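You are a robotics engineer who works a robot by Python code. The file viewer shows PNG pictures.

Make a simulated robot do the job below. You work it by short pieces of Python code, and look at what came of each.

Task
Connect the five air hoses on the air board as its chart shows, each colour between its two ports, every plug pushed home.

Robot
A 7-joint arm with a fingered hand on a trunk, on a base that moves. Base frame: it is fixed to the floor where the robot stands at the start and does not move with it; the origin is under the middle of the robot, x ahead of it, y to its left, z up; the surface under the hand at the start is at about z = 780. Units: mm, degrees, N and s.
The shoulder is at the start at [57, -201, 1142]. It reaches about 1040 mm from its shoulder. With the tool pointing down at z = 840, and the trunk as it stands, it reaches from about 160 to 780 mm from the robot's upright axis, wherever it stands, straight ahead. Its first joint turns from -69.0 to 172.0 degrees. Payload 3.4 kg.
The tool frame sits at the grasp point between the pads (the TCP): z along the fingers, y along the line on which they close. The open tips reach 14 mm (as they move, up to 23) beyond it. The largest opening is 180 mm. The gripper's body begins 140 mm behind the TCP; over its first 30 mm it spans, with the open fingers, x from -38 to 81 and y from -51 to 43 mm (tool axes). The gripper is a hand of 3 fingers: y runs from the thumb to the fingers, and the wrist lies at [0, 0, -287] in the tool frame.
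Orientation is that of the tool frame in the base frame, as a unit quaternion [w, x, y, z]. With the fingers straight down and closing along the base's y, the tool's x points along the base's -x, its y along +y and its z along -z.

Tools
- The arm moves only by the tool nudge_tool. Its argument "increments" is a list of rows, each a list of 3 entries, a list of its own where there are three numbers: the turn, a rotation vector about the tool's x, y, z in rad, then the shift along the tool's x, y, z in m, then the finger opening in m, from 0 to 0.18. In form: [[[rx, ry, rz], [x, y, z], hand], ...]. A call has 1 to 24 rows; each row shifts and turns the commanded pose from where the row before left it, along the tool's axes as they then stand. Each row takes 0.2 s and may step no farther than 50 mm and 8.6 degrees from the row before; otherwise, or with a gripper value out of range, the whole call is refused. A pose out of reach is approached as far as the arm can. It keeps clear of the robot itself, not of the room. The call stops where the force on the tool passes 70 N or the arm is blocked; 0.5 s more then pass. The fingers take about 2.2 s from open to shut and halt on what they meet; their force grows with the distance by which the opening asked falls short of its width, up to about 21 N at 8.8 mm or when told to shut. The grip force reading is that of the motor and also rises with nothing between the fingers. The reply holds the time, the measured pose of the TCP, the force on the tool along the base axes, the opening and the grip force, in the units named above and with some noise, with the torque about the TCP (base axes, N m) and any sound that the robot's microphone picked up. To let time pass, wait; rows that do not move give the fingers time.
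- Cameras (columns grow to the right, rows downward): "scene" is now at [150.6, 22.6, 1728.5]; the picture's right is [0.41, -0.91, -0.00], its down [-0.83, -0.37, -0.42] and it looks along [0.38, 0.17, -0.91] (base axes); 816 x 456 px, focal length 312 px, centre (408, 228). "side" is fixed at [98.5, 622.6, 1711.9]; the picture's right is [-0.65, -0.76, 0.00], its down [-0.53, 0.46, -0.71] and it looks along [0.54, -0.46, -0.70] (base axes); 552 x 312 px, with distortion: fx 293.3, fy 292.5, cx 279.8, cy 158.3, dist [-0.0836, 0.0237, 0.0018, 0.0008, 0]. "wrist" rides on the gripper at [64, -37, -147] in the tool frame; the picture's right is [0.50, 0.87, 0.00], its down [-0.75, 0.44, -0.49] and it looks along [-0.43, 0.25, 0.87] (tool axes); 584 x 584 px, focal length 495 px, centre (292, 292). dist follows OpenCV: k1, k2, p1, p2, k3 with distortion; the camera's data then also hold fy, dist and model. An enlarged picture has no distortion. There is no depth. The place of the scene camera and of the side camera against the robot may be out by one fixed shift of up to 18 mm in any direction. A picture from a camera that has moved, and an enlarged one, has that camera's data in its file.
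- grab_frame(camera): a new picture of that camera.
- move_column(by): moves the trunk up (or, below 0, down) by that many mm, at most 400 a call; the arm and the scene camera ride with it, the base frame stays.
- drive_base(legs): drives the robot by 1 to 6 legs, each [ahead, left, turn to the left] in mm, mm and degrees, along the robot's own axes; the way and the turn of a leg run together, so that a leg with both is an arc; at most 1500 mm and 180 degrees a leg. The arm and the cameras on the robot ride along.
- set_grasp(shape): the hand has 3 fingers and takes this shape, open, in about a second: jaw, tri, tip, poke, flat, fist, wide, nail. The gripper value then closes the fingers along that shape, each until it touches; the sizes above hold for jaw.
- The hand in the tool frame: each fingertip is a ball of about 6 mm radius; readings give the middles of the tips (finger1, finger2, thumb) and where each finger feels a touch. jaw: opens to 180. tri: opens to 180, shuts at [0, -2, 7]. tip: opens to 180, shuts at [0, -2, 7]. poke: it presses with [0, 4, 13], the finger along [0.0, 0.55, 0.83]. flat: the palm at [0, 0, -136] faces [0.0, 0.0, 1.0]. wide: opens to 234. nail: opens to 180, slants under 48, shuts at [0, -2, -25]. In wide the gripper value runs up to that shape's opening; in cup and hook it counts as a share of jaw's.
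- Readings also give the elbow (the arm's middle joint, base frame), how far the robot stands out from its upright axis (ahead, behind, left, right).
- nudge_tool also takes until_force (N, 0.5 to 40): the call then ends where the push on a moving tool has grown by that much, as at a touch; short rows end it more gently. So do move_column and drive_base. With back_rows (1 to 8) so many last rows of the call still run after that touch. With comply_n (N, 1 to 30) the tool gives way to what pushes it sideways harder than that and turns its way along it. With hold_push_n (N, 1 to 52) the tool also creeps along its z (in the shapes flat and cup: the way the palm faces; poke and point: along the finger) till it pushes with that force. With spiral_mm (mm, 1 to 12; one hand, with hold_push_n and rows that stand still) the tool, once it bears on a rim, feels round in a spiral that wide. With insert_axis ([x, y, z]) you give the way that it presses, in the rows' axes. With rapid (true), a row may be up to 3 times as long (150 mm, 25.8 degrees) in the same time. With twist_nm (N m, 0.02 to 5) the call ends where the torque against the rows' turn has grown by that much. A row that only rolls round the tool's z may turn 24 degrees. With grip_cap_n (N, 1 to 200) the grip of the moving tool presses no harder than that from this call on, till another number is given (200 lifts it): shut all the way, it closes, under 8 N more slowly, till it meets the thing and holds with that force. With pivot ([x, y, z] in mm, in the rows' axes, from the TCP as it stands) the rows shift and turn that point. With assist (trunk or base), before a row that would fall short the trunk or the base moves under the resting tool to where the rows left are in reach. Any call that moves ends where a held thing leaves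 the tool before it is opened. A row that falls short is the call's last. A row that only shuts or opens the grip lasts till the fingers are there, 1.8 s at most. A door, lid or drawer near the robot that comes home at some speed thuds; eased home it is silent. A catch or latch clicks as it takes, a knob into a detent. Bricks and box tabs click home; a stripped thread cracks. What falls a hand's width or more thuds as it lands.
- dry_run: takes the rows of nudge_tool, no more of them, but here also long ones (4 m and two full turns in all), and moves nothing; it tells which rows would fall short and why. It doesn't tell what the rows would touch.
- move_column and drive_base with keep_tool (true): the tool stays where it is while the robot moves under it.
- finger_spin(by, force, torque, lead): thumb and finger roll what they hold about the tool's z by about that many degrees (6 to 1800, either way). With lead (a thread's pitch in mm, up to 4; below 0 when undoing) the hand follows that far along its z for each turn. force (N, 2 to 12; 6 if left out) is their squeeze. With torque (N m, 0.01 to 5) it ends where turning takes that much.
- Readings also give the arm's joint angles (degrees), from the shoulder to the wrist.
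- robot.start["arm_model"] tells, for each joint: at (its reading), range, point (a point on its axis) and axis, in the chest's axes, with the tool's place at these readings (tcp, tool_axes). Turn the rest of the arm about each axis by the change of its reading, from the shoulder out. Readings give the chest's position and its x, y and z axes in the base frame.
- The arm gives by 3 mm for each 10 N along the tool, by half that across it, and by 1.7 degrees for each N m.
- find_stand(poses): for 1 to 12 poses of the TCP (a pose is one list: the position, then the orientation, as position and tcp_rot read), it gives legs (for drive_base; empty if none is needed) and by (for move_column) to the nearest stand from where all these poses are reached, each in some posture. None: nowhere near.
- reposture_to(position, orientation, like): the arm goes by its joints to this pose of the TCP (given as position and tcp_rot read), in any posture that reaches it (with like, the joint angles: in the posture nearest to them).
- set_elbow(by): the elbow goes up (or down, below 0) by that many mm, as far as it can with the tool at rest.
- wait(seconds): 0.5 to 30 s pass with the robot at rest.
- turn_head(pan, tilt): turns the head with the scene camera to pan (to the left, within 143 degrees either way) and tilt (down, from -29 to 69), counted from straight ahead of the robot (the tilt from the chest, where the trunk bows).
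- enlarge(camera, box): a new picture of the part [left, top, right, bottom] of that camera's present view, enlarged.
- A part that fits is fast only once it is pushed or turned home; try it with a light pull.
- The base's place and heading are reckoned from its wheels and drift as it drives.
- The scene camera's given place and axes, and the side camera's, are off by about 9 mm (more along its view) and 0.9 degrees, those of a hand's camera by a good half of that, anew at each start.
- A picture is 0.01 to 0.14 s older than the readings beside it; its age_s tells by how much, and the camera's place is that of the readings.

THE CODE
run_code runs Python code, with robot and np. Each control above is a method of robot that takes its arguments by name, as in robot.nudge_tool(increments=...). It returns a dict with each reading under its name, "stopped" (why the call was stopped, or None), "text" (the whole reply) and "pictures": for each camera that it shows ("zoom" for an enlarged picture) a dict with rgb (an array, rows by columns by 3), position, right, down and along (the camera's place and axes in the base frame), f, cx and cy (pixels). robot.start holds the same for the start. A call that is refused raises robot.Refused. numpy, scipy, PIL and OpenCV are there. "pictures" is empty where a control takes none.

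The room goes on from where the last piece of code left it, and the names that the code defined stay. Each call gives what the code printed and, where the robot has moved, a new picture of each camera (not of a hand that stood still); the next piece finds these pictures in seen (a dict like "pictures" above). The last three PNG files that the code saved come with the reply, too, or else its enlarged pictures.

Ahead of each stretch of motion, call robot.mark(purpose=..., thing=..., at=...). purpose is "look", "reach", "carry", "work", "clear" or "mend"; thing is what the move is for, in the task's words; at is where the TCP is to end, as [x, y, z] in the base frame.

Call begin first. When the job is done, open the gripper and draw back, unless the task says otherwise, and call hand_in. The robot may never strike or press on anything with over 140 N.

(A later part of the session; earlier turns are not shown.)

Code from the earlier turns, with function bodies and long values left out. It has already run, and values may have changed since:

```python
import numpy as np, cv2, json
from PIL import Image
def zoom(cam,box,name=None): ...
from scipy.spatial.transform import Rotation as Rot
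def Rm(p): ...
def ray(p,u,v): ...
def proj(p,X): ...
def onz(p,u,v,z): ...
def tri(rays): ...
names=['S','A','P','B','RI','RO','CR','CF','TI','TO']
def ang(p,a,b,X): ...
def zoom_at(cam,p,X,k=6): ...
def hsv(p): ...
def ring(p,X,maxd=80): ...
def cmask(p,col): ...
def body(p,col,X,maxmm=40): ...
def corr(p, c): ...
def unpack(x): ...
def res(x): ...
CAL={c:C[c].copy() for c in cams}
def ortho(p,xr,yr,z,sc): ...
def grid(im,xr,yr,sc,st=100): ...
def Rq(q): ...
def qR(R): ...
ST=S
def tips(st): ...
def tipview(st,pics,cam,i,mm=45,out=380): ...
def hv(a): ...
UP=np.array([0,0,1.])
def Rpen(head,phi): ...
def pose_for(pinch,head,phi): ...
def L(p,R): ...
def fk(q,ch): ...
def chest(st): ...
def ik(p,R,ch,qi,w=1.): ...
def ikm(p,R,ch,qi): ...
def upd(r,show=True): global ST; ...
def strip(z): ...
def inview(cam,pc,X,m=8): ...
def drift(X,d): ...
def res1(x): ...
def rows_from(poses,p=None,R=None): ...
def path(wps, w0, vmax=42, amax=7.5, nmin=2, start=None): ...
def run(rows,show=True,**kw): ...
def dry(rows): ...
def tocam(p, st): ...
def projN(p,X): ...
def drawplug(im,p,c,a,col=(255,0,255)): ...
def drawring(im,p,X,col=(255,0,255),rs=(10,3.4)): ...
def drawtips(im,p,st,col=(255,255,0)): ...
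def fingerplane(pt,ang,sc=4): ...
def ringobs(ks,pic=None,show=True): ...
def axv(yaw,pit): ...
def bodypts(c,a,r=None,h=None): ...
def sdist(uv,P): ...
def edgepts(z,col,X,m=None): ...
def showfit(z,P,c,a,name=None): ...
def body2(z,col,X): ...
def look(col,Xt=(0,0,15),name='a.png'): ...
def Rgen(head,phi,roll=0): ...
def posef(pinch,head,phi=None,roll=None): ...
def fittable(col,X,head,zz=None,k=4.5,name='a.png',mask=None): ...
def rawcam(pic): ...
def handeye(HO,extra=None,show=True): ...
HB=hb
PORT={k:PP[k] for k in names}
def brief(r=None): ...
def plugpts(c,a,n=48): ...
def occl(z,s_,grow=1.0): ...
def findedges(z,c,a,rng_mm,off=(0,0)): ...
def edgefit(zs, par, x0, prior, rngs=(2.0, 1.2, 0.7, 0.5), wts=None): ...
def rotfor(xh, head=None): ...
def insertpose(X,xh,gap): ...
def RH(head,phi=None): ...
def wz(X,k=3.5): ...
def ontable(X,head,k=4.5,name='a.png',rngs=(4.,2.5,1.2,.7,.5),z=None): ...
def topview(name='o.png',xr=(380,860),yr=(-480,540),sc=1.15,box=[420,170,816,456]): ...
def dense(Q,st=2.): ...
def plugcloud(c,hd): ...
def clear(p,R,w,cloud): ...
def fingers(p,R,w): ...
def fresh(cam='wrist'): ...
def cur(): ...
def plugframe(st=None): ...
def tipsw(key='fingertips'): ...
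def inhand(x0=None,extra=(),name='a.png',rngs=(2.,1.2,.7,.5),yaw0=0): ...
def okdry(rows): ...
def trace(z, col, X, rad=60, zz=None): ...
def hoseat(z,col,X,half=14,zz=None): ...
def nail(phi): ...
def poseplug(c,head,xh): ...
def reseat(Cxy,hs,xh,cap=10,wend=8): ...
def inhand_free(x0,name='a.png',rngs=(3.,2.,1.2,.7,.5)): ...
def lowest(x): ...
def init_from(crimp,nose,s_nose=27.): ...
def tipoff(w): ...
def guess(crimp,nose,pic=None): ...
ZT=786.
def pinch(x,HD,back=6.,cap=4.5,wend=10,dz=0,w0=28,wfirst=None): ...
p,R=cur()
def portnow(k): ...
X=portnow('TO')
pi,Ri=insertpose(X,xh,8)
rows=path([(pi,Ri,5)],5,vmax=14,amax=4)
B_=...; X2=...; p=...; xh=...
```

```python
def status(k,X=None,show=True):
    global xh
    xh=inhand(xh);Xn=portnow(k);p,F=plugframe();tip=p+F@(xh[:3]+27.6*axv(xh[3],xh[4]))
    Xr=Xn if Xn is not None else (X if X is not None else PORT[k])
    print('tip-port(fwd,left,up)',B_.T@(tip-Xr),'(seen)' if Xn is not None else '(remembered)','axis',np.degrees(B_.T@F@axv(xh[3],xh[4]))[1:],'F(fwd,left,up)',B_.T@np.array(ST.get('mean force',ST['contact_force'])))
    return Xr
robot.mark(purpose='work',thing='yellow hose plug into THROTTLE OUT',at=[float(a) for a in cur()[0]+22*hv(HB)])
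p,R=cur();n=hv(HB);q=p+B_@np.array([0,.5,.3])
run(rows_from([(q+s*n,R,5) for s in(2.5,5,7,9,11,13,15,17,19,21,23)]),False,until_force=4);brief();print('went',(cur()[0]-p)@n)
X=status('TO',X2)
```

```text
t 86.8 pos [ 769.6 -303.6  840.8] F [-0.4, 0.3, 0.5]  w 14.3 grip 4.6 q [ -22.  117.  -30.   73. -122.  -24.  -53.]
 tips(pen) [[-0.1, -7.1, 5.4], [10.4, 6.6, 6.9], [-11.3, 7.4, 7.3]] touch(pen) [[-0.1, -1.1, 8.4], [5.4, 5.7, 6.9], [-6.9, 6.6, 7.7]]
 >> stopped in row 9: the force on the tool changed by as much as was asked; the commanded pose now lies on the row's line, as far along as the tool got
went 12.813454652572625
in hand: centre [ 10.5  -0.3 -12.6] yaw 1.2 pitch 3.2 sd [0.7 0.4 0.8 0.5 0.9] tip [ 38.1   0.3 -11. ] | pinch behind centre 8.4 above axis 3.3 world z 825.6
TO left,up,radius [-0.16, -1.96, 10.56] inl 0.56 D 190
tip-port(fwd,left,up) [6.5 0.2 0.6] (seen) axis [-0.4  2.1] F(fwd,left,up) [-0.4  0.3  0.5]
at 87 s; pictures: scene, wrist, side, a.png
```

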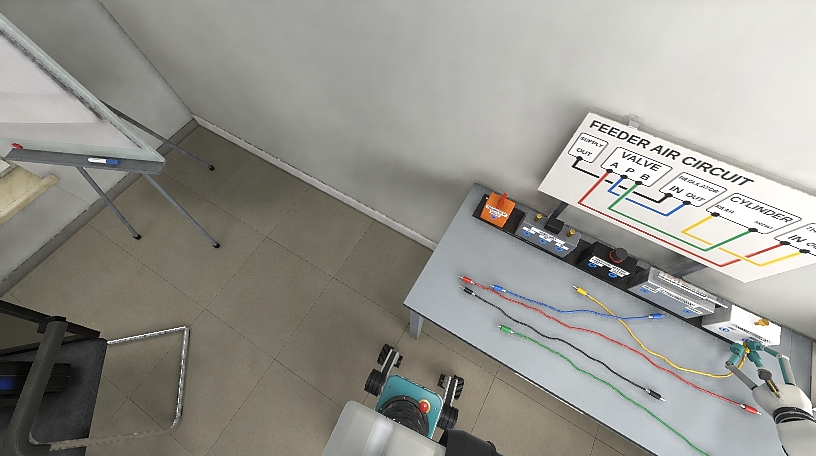

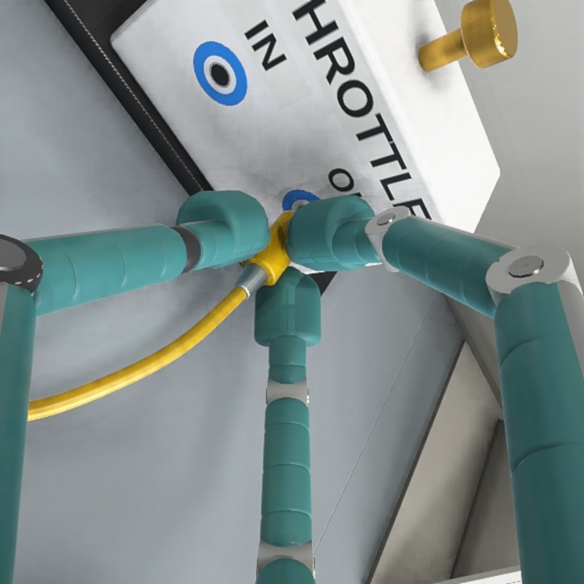

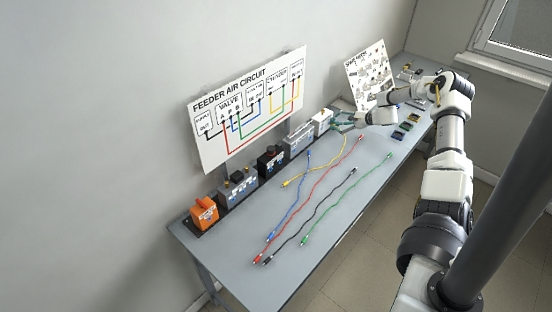

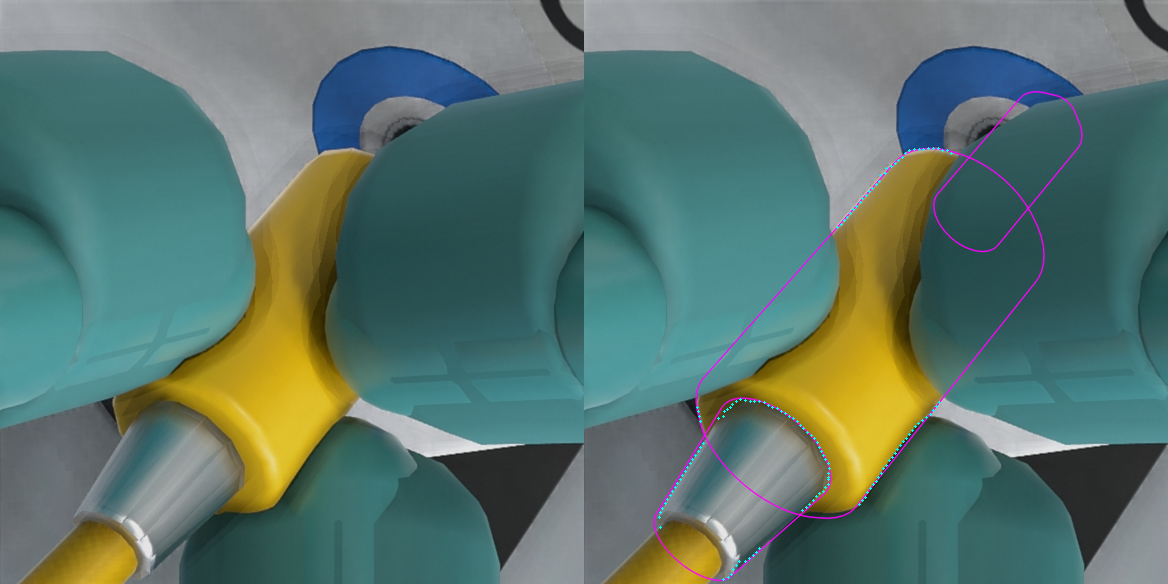

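```python
p,R=cur()
run(rows_from([(p+s*n,R,5) for s in(2,4,6,7.5,9,10.5,12,13)]),False,until_force=9,grip_cap_n=5.5);brief();print('went',(cur()[0]-p)@n)
X=status('TO',X)
```

```text
t 88.9 pos [ 774.2 -304.   839.6] F [-1.5, 0.1, 0.4]  w 15.2 grip 5.2 q [ -23.  118.  -28.   72. -122.  -24.  -52.]
 tips(pen) [[0.4, -6.3, 5.5], [9.0, 5.1, 5.9], [-11.1, 5.7, 6.0]] touch(pen) [[-0.0, -1.6, 8.7], [6.2, 5.9, 6.2], [-7.2, 6.6, 6.0]]
 >> stopped in row 8: the force on the tool changed by as much as was asked; the commanded pose now lies on the row's line, as far along as the tool got
went 6.378833834881204
in hand: centre [  7.8  -0.  -11.9] yaw 1.4 pitch 3.3 sd [0.8 0.4 0.8 0.5 0.9] tip [ 35.4   0.7 -10.4] | pinch behind centre 5.6 above axis 4.4 world z 826.2
TO left,up,radius [0.81, -0.05, 10.42] inl 0.55 D 184
tip-port(fwd,left,up) [10.1 -0.2 -0.7] (seen) axis [-0.2  1.9] F(fwd,left,up) [-1.5  0.3  0.4]
at 89 s; pictures: scene, wrist, side, a.png
```

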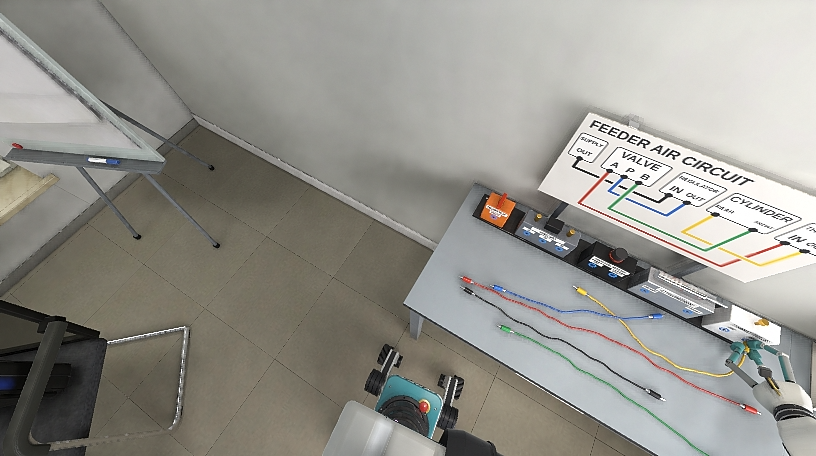

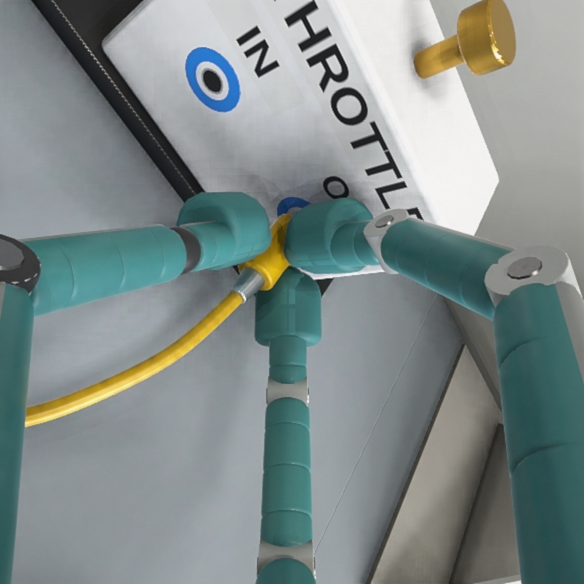

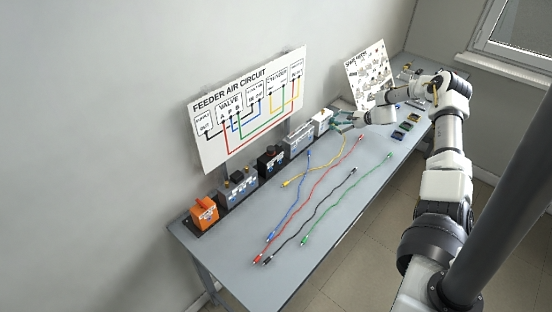

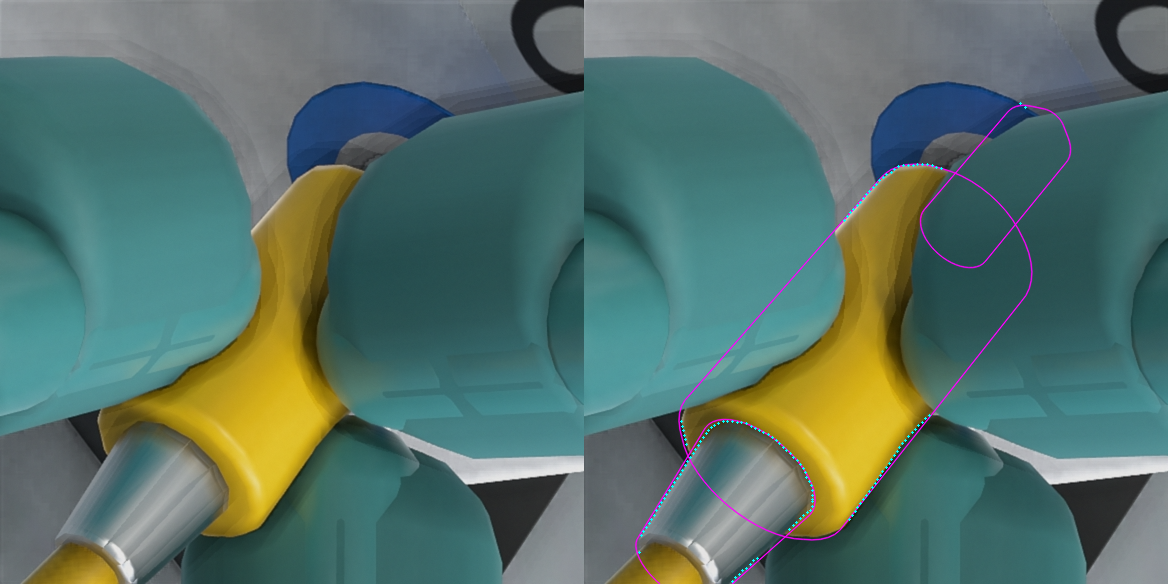

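```python
p,R=cur();q=p-2.2*n-7.3*UP
run(rows_from([(p,R,21),(p*.5+q*.5,R,21),(q,R,21),(q,R,2),(q,R,2)]),False,grip_cap_n=18);brief()
x0=xh.copy();x0[0]+=2.2;x0[2]+=7.3
def inhand(x0=None,extra=(),name='a.png',rngs=(2.,1.2,.7,.5),yaw0=0):
    z=corr(zoom('wrist',[218,180,338,300]),CAL['wrist']);st=ST;p,F=plugframe();R=cur()[1]
    par=lambda x:(p+F@x[:3],F@axv(x[3],x[4]))
    Tp=np.array([F.T@R@np.array(t) for t in st['fingertips']]);side=np.argsort(Tp[:,2])[:2];pin=Tp[side].mean(0)
    if x0 is None:x0=np.r_[pin+7*hv(yaw0)-2*UP,yaw0,0]
    def prior(x):
        a=axv(x[3],x[4]);v=pin-x[:3];v=v-(v@a)*a;return np.r_[v[1]/.8,(x[2]-x0[2])/3.,x[3]/15,x[4]/10]
    x,sd_,ims=edgefit([z]+list(extra),par,np.array(x0,float),prior,rngs)
    a=axv(x[3],x[4]);tip=x[:3]+27.6*a;v=pin-x[:3]
    print('in hand: centre',x[:3],'yaw %.1f pitch %.1f'%(x[3],x[4]),'sd',sd_,'tip',tip,'| pinch behind centre %.1f above axis %.1f'%(-v@a,(v-(v@a)*a)[2]),'world z %.1f'%par(x)[0][2])
    if name:Image.fromarray(np.hstack([np.ascontiguousarray(z['rgb'])]+[cv2.resize(i,(i.shape[1]*584//i.shape[0],584)) for i in ims])).save(name)
    return x
xh=x0;X=status('TO',X)
```

```text
t 91.4 pos [ 772.7 -303.2  834.9] F [0.5, -0.8, 3.4] [-0.67, -0.59, 2.11] w 16.9 grip 18.8 q [ -22.  116.  -28.   72. -122.  -23.  -54.]
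 tips(pen) [[-0.1, -12.5, 5.7], [8.6, 4.9, 7.0], [-11.1, 5.7, 6.0]] touch(pen) [[-1.7, -10.8, 12.2], [4.9, 3.9, 6.0], [-7.7, 5.3, 5.3]]
in hand: centre [ 8.5  0.6 -4.8] yaw -0.1 pitch -1.5 sd [0.9 0.5 0.9 0.6 0.8] tip [36.1  0.6 -5.5] | pinch behind centre 6.0 above axis -3.4 world z 829.9
TO left,up,radius [-0.07, -0.12, 10.33] inl 0.57 D 184
tip-port(fwd,left,up) [8.1 0.4 1.1] (seen) axis [-1.8 -2. ] F(fwd,left,up) [-0.7 -0.5  2.1]
at 91 s; pictures: scene, wrist, side, a.png
```

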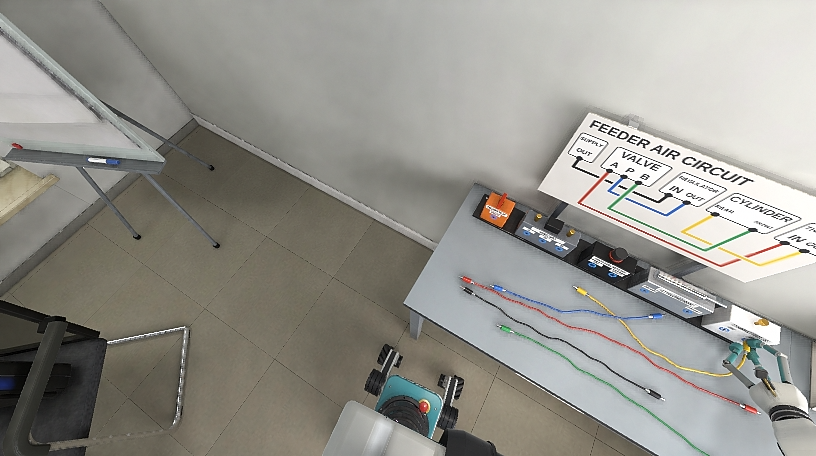

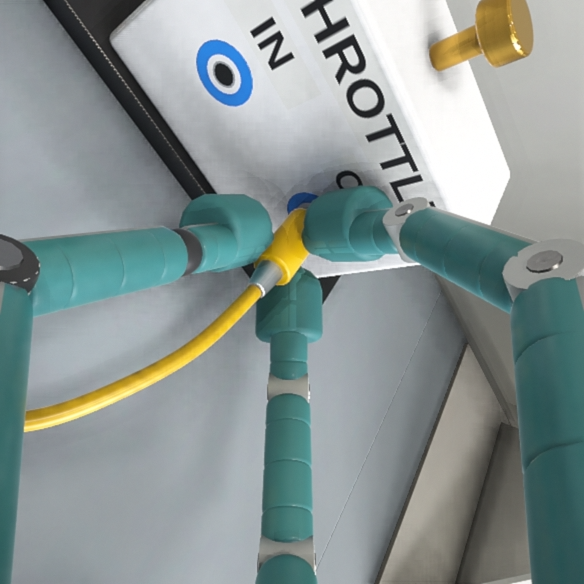

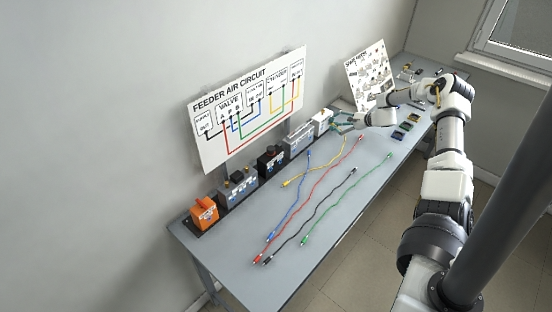

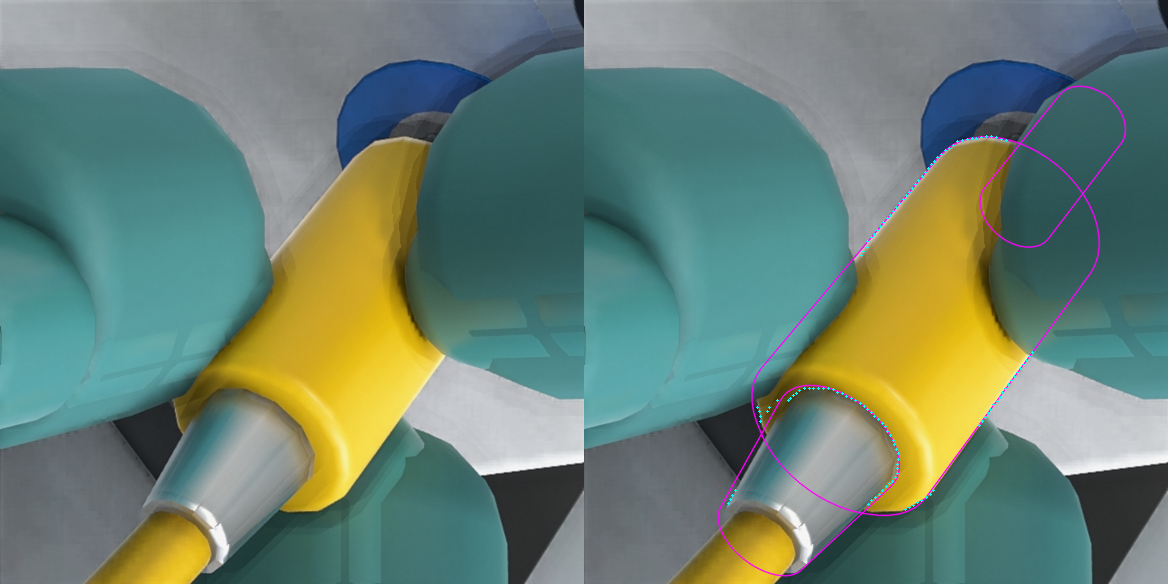

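```python
p,R=cur();q=p+.5*UP
run(rows_from([(q+s*n,R,2) for s in(2,4,6,7.5,9,10.5,12,13)]),False,until_force=24);brief();print('went',(cur()[0]-p)@n)
X=status('TO',X)
```

```text
t 93.5 pos [ 780.5 -304.   835.4] F [-13.1, -2.3, 5.6]  w 17.7 grip 17.7 q [ -26.  116.  -26.   71. -122.  -24.  -52.]
 tips(pen) [[-0.1, -11.8, 6.6], [8.9, 5.4, 6.2], [-11.0, 5.8, 5.4]] touch(pen) [[-0.8, -10.8, 11.7], [6.0, 3.9, 6.8], [-7.2, 5.1, 5.0]]
 >> heard: snap
went 7.6487199525006675
in hand: centre [ 7.2  0.4 -6. ] yaw 0.1 pitch -2.0 sd [0.9 0.4 0.9 0.5 0.8] tip [34.8  0.4 -7. ] | pinch behind centre 5.4 above axis -2.0 world z 829.5
TO left,up,radius [-0.51, 0.99, 10.34] inl 0.55 D 179
tip-port(fwd,left,up) [14.4 -0.3 -0.6] (seen) axis [-1.6 -2.5] F(fwd,left,up) [-13.3  -0.6   5.6]
at 93 s; pictures: scene, wrist, side, a.png
```

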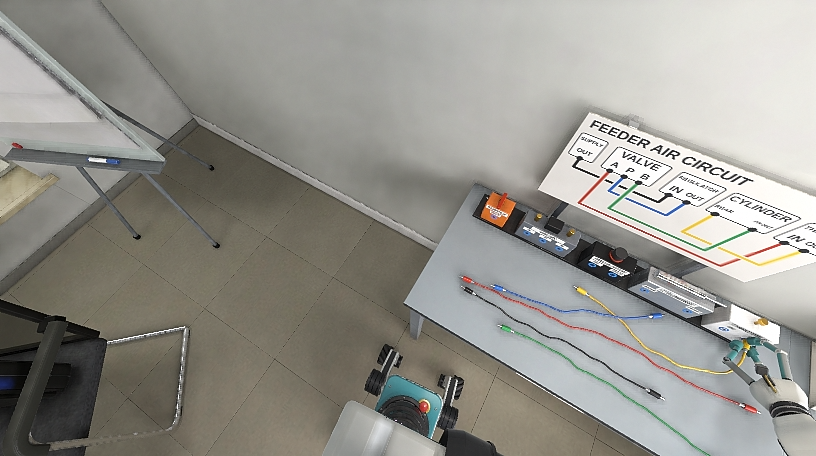

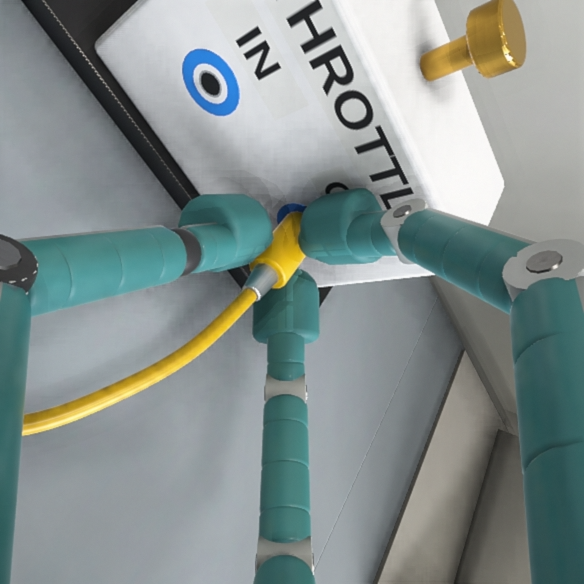

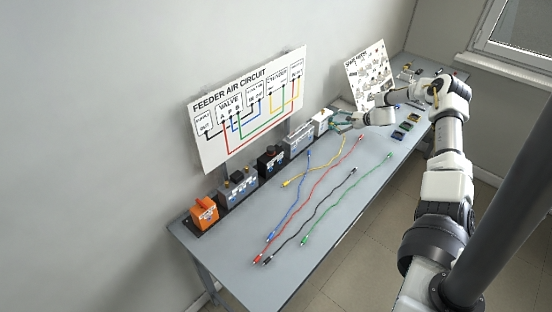

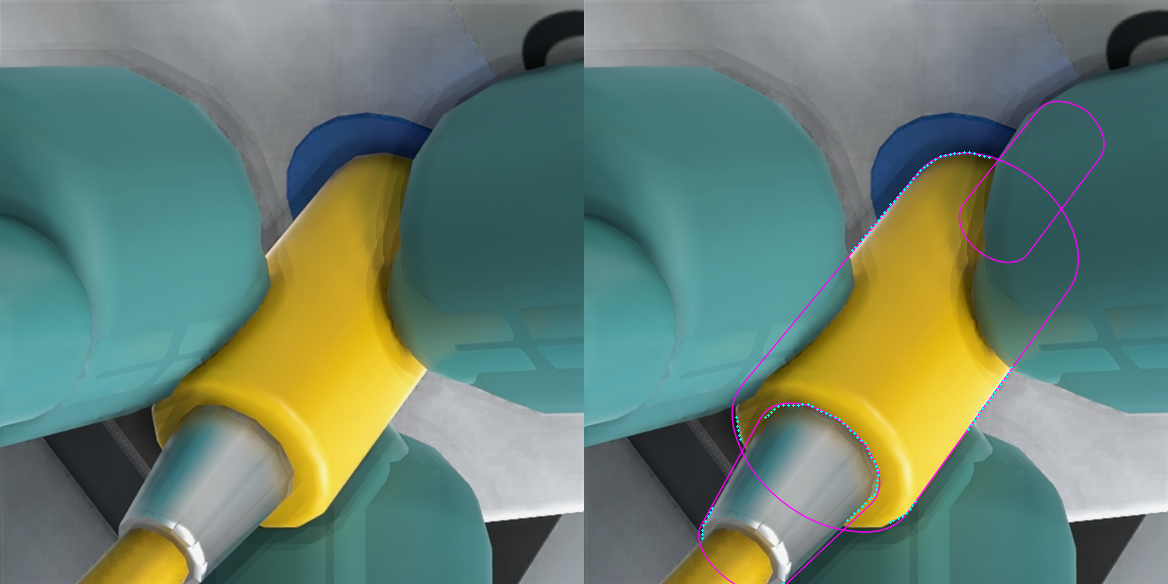

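```python
p,R=cur();q=p+.8*UP
run(rows_from([(q-4*n,R,2),(q-7*n,R,2),(q-7.5*n,R,2),(q-7.5*n,R,2),(q-7.5*n,R,2)]),False);brief();print('went',(cur()[0]-p)@n)
X=status('TO',X)
```

```text
t 94.7 pos [ 778.6 -302.6  835.8] F [-1.5, -2.3, -0.2] [-1.04, -2.04, 1.37] w 17.6 grip 17.7 q [ -24.  116.  -27.   72. -122.  -23.  -53.]
 tips(pen) [[-0.1, -11.8, 6.6], [8.9, 5.4, 6.2], [-11.0, 5.8, 5.4]] touch(pen) [[-0.8, -10.3, 12.0], [5.5, 3.3, 5.5], [-7.1, 5.6, 5.5]]
went -2.3686651192643575
in hand: centre [ 8.1  0.2 -5.8] yaw 0.3 pitch -2.3 sd [0.9 0.5 0.9 0.6 0.8] tip [35.7  0.4 -6.9] | pinch behind centre 6.3 above axis -2.3 world z 829.5
TO left,up,radius [-1.49, -0.46, 11.01] inl 0.60 D 182
tip-port(fwd,left,up) [13.   1.1  0.7] (seen) axis [-1.5 -2.8] F(fwd,left,up) [-1.3 -1.9  1.4]
at 95 s; pictures: scene, wrist, side, a.png
```

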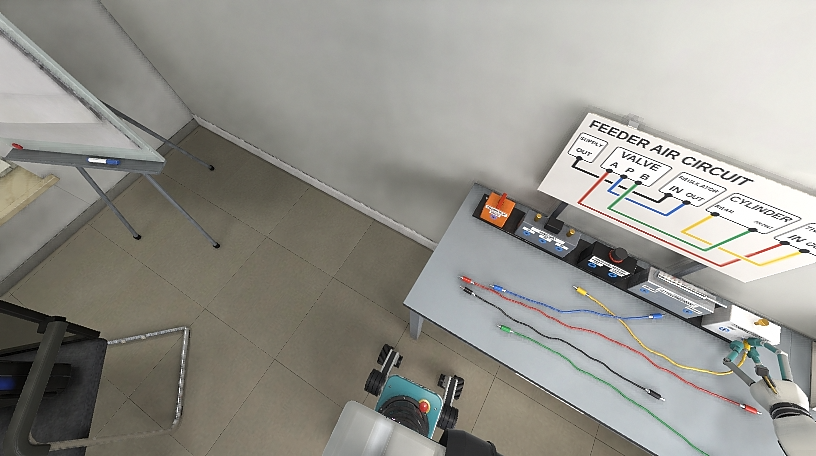

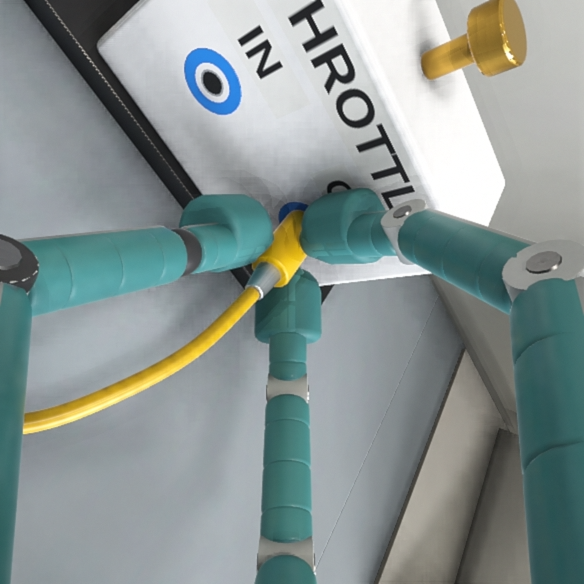

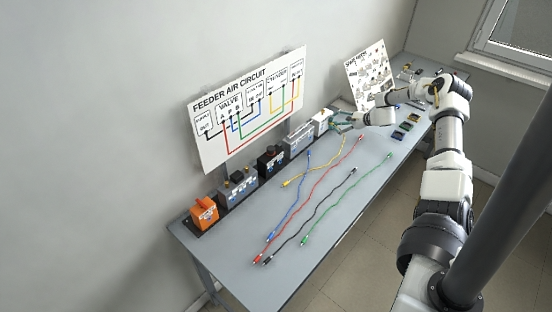

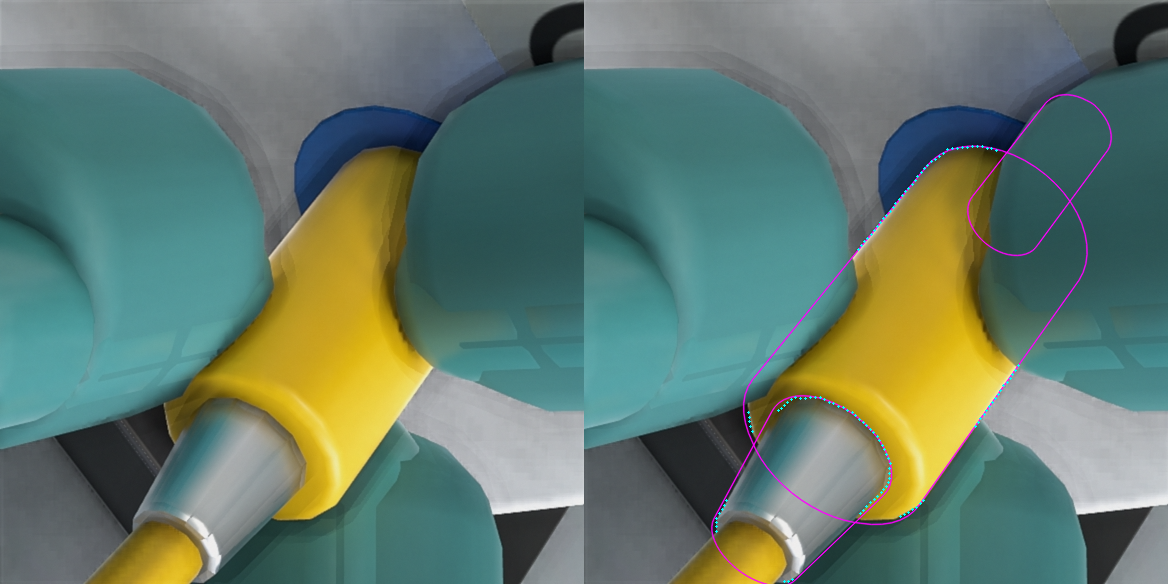

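```python
p,R=cur()
run(rows_from([(p-3.2*n,R,2),(p-3.2*n,R,2),(p-3.2*n,R,2)]),False);brief();print('went',(cur()[0]-p)@n)
X=status('TO',X)
topview()
def scenefit(X,head,name='b.png',rngs=(5,3,2,1.2,.8)):
    z=corr(zoom_at('scene',corr(fresh('scene'),CAL['scene']),np.r_[X[:2],ZT],6),CAL['scene']);return ontable(X,head,z=z,name=name,rngs=rngs)
def sguess(crimp,nose): 
    pw=corr(fresh('scene'),CAL['scene']);B=onz(pw,*crimp,ZT);A=onz(pw,*nose,ZT);return (A+B)/2,np.degrees(np.arctan2(*(A-B)[1::-1]))
print(sguess((741,405),(760,413)))
```

```text
t 95.4 pos [ 779.2 -303.2  835.6] F [4.5, -1.8, -1.0] [3.23, -2.18, -0.46] w 17.7 grip 17.7 q [ -23.  116.  -28.   72. -122.  -23.  -53.]
 tips(pen) [[-0.1, -11.8, 6.6], [8.9, 3.5, 6.6], [-11.0, 5.8, 5.4]] touch(pen) [[-1.3, -10.0, 11.4], [6.4, 2.5, 5.9], [-7.5, 5.7, 5.8]]
went 0.397583626722262
in hand: centre [ 8.7  0.2 -5.6] yaw 0.4 pitch -3.1 sd [0.9 0.5 0.9 0.6 0.8] tip [36.2  0.4 -7.1] | pinch behind centre 6.2 above axis -1.9 world z 830.4
TO left,up,radius [-0.18, 1.15, 10.81] inl 0.60 D 181
tip-port(fwd,left,up) [13.9  0.5 -0.4] (seen) axis [-1.4 -3.6] F(fwd,left,up) [ 2.9 -2.6 -0.5]
(array([ 654.6, -384.5,  786. ]), np.float64(-75.69292737451845))
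at 95 s; pictures: scene, wrist, side, a.png, o.png
```

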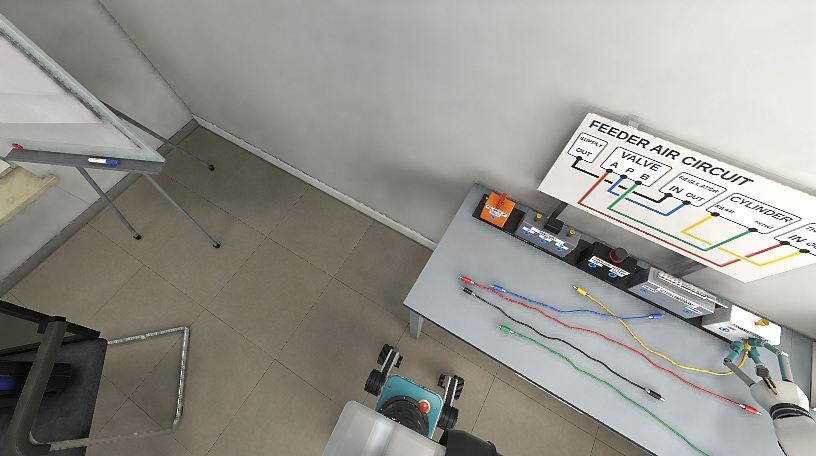

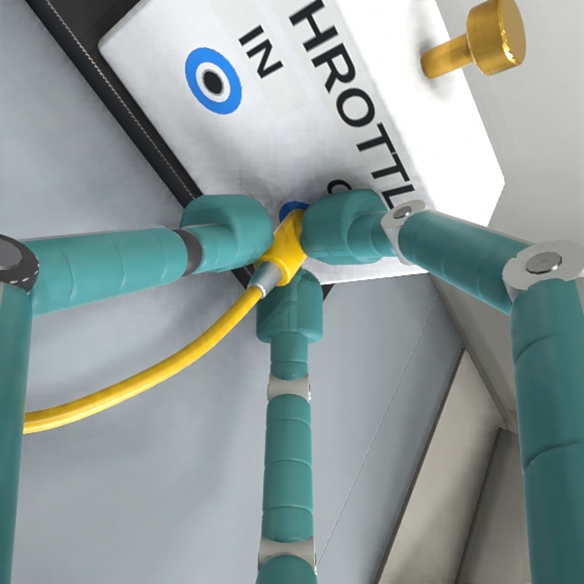

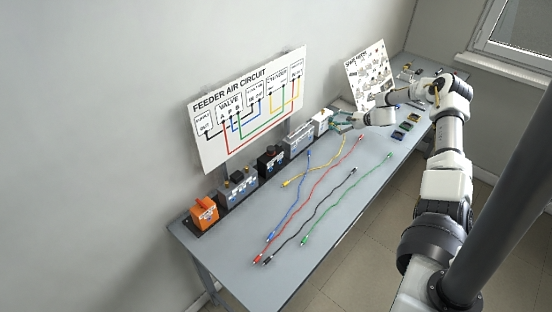

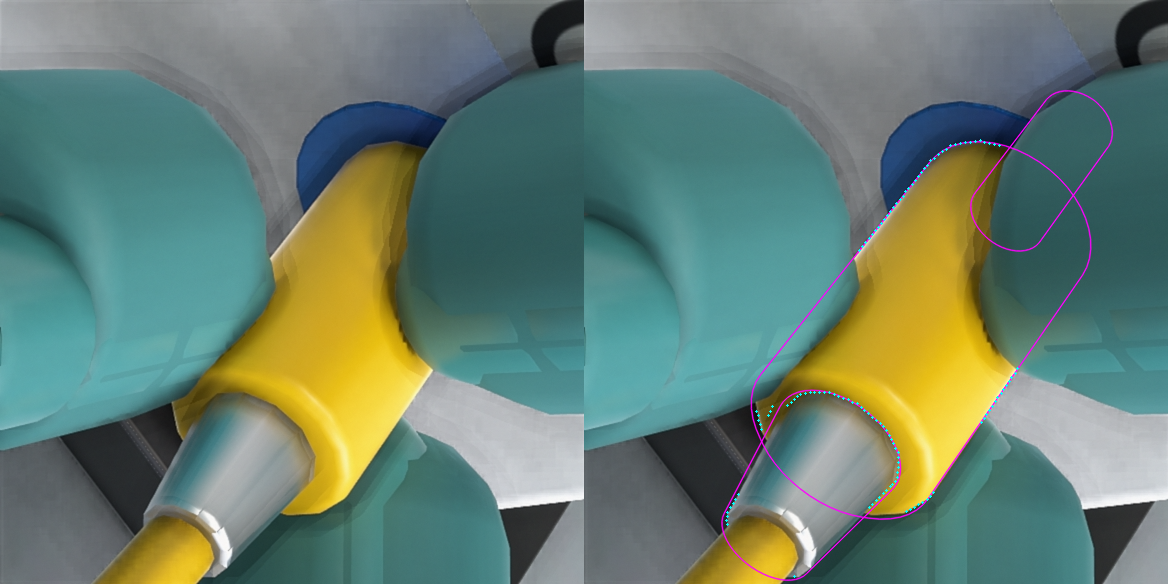

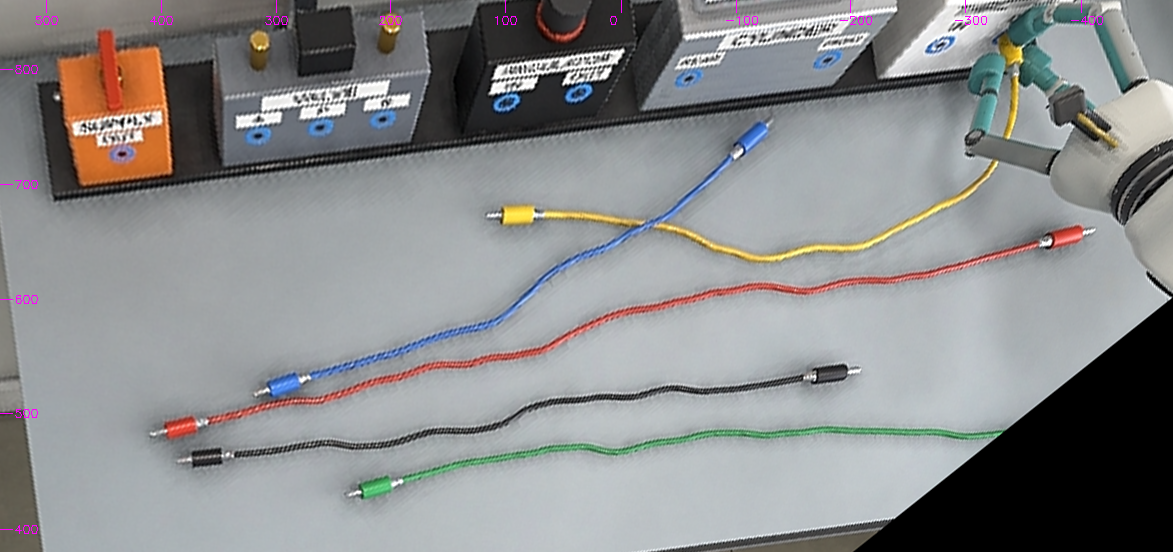

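```python
def leave():
    p,R=cur();n=hv(HB)
    return [(p+.5*n,R,21),(p-5*n+2*UP,R,28),(p-12*n+16*UP,R,28)]
def prepose(c,hd,back=6.):
    pg,Rg=posef(np.r_[c[:2],ZT+1]-back*hv(hd),hd);return pg-18*Rg[:,2]+13*UP,Rg
def goto_next(wps,thing,at):
    lv=leave();r1=rows_from(lv);r2=path(wps,28,start=lv[-1][:2])
    if not okdry(r1+r2):return False
    robot.mark(purpose='clear',thing=thing[0],at=[float(a) for a in lv[-1][0]])
    if len(r1+r2)<=24:
        run(r1,False);robot.mark(purpose='reach',thing=thing[1],at=[float(a) for a in at]);run(r2,False)
    else:
        run(r1,False);robot.mark(purpose='reach',thing=thing[1],at=[float(a) for a in at]);run(r2,False)
    brief();return True
c=np.array([654,-379.]);hd=-78
pre,Rg=prepose(c,hd)
if goto_next([(np.array([730,-322,880.]),RH(-15),28),(np.array([672,-352,858.]),RH(-62),28),(pre,Rg,28)],('yellow hose plug','red hose plug'),np.r_[c,797]):
    xy=ontable(c,hd,rngs=(6,4,2.5,1.2,.7,.5))
```

```text
t 102.0 pos [ 646.1 -357.3  820.7] F [0.5, 0.4, 0.4]  w 28.0 grip 0.1 q [  54.   84.  -58.   92. -149.   92.  -16.]
 tips(pen) [[0.3, -19.9, 7.0], [18.2, 10.4, 6.1], [-17.2, 10.2, 6.0]] touch(pen) []
on bench [ 654.  -375.7  785.9  -76.5] sd [0.1 0.4 0.4 0.3]
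at 102 s; pictures: scene, wrist, side, a.png
```

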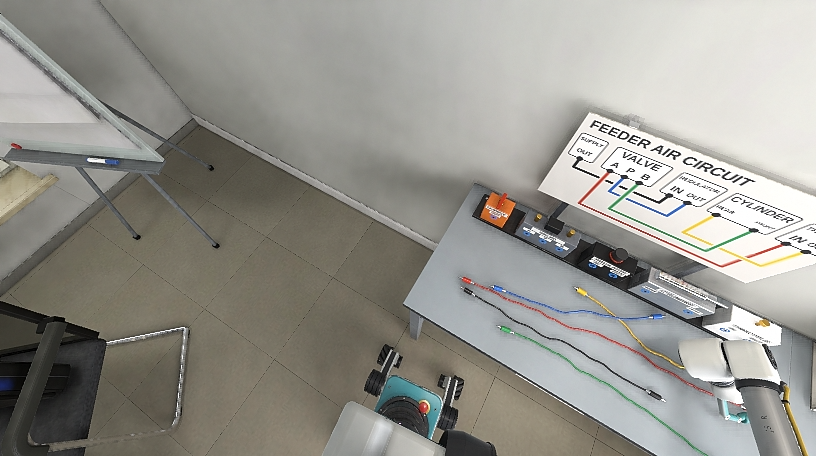

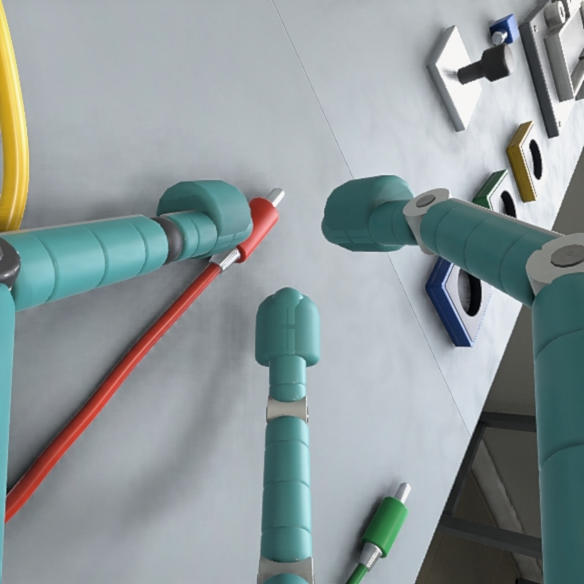

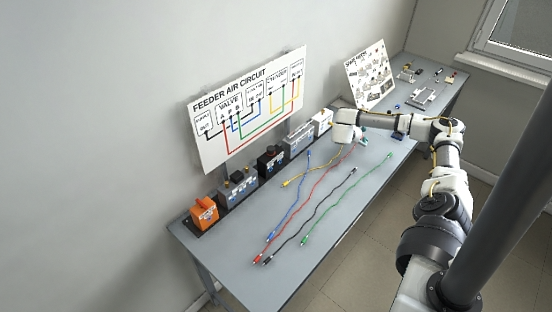

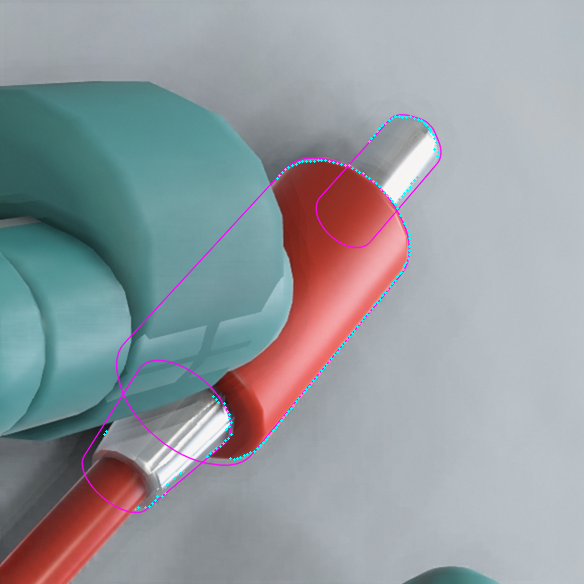

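```python
def zerr(): return (ST['position'][2]-cur()[0][2])/2
pinch(xy,xy[3],dz=-.8-zerr())
xh=inhand(yaw0=0,rngs=(3,2,1.2,.7,.5))
```

```text
t 104.1 pos [ 652.  -369.2  795.9] F [0.4, -0.2, 0.0] [0.09, 0.46, 0.13] w 14.7 grip 3.2 q [  52.   84.  -59.   89. -150.   87.  -14.]
 tips(pen) [[-0.1, -7.9, 6.1], [10.9, 5.9, 6.6], [-11.4, 7.0, 6.6]] touch(pen) [[-0.3, -3.1, 9.0], [6.9, 6.1, 6.7], [-6.9, 7.3, 6.6]]
aim [ 652.2 -368.2  795.4] at [ 652.1 -370.3  795.7] tips z [798.9 787.1 786.2]
in hand: centre [ 10.5  -0.7 -11.1] yaw 2.4 pitch -1.6 sd [0.8 0.4 0.8 0.4 0.8] tip [ 38.    0.4 -11.8] | pinch behind centre 8.6 above axis 1.7 world z 784.7
at 104 s; pictures: scene, wrist, side, a.png
```

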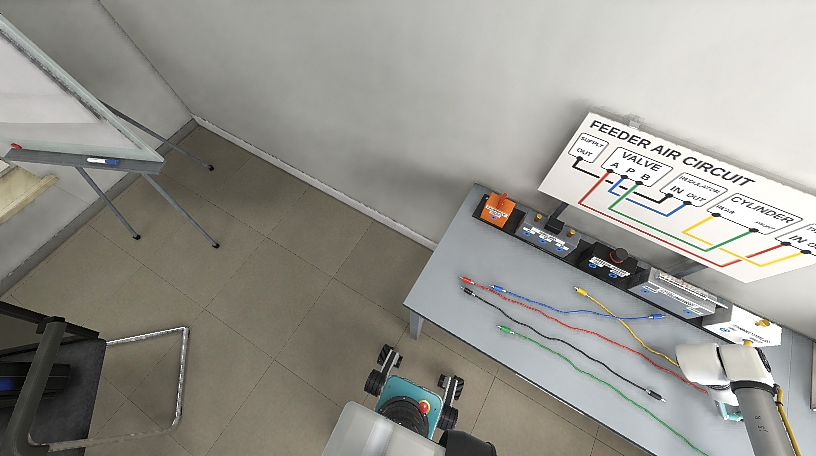

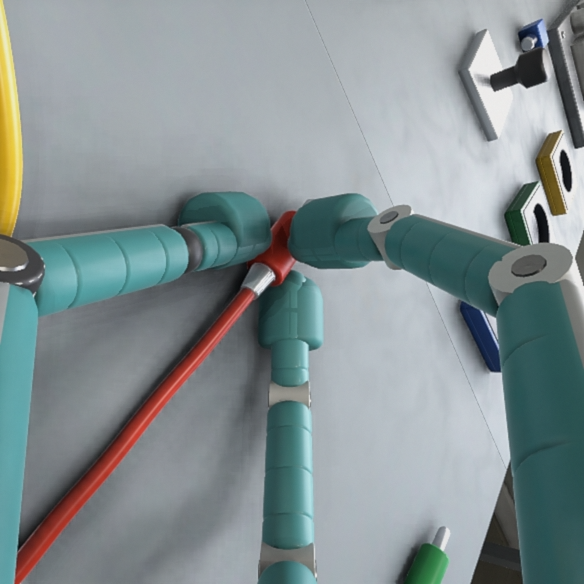

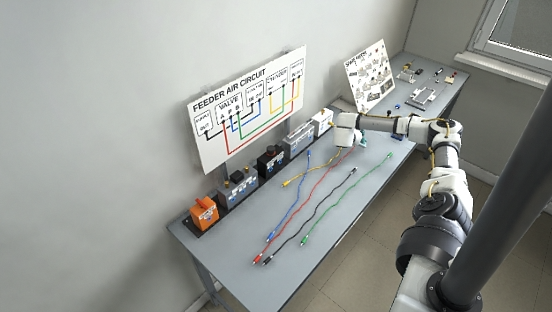

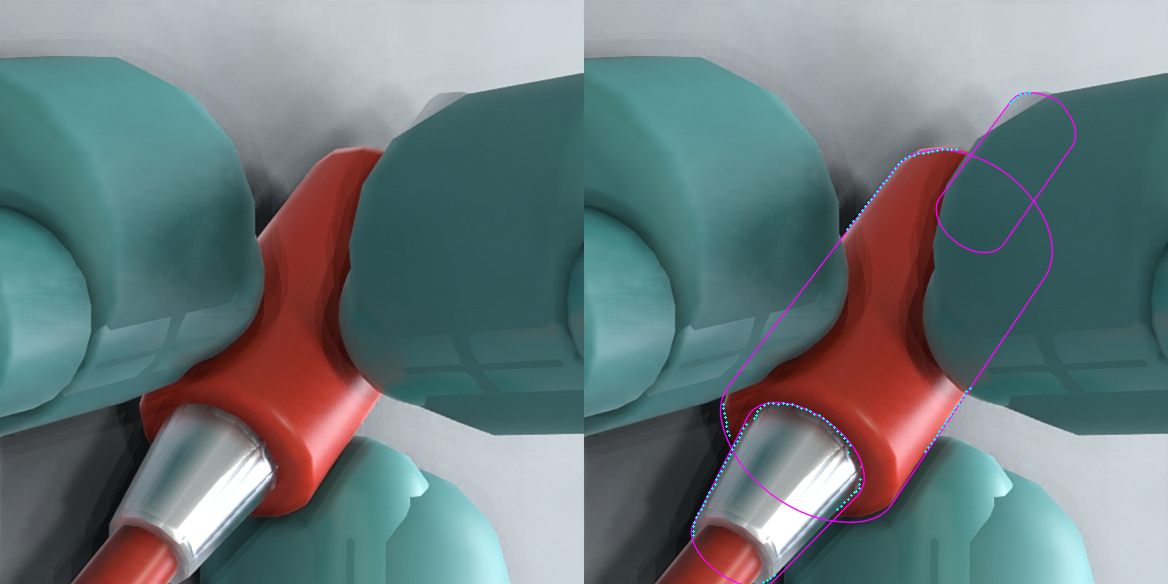

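```python
def carry(k,wps,gap=20,vmax=24,amax=5.5,w=5):
    pi,Ri=insertpose(PORT[k],xh,gap);p,R=cur()
    rows=path([(p+[0,0,14],R,w)]+[(np.array(a,float),RH(h),w) for a,h in wps]+[(pi,Ri,w)],w,vmax=vmax,amax=amax);print(len(rows))
    if not okdry(rows):return False
    run(rows,False);brief();return True
robot.mark(purpose='carry',thing='red hose plug',at=[float(a) for a in PORT['TI']-24*hv(HB)+11*UP])
if carry('TI',[((658,-348,834),-62),((674,-305,850),-38),((703,-268,848),-12)]):
    X=status('TI')
```

```text
16
t 108.5 pos [ 734.5 -250.   840.3] F [-0.4, -0.5, 0.5]  w 14.2 grip 3.2 q [  18.  107.  -48.   90. -138.   -5.  -55.]
 tips(pen) [[0.6, -7.5, 5.7], [12.4, 5.9, 6.5], [-11.4, 7.0, 6.6]] touch(pen) [[-0.5, -3.2, 8.4], [7.1, 6.4, 7.3], [-5.7, 7.1, 6.8]]
in hand: centre [ 11.3  -0.9 -11.4] yaw 2.8 pitch 2.3 sd [0.8 0.4 0.9 0.5 1. ] tip [ 38.9   0.4 -10.3] | pinch behind centre 9.4 above axis 2.7 world z 829.5
TI left,up,radius [-0.52, 0.48, 10.5] inl 0.79 D 212
tip-port(fwd,left,up) [-20.2   2.3   2.9] (seen) axis [0.6 3.8] F(fwd,left,up) [-0.5 -0.4  0.5]
at 108 s; pictures: scene, wrist, side, a.png
```

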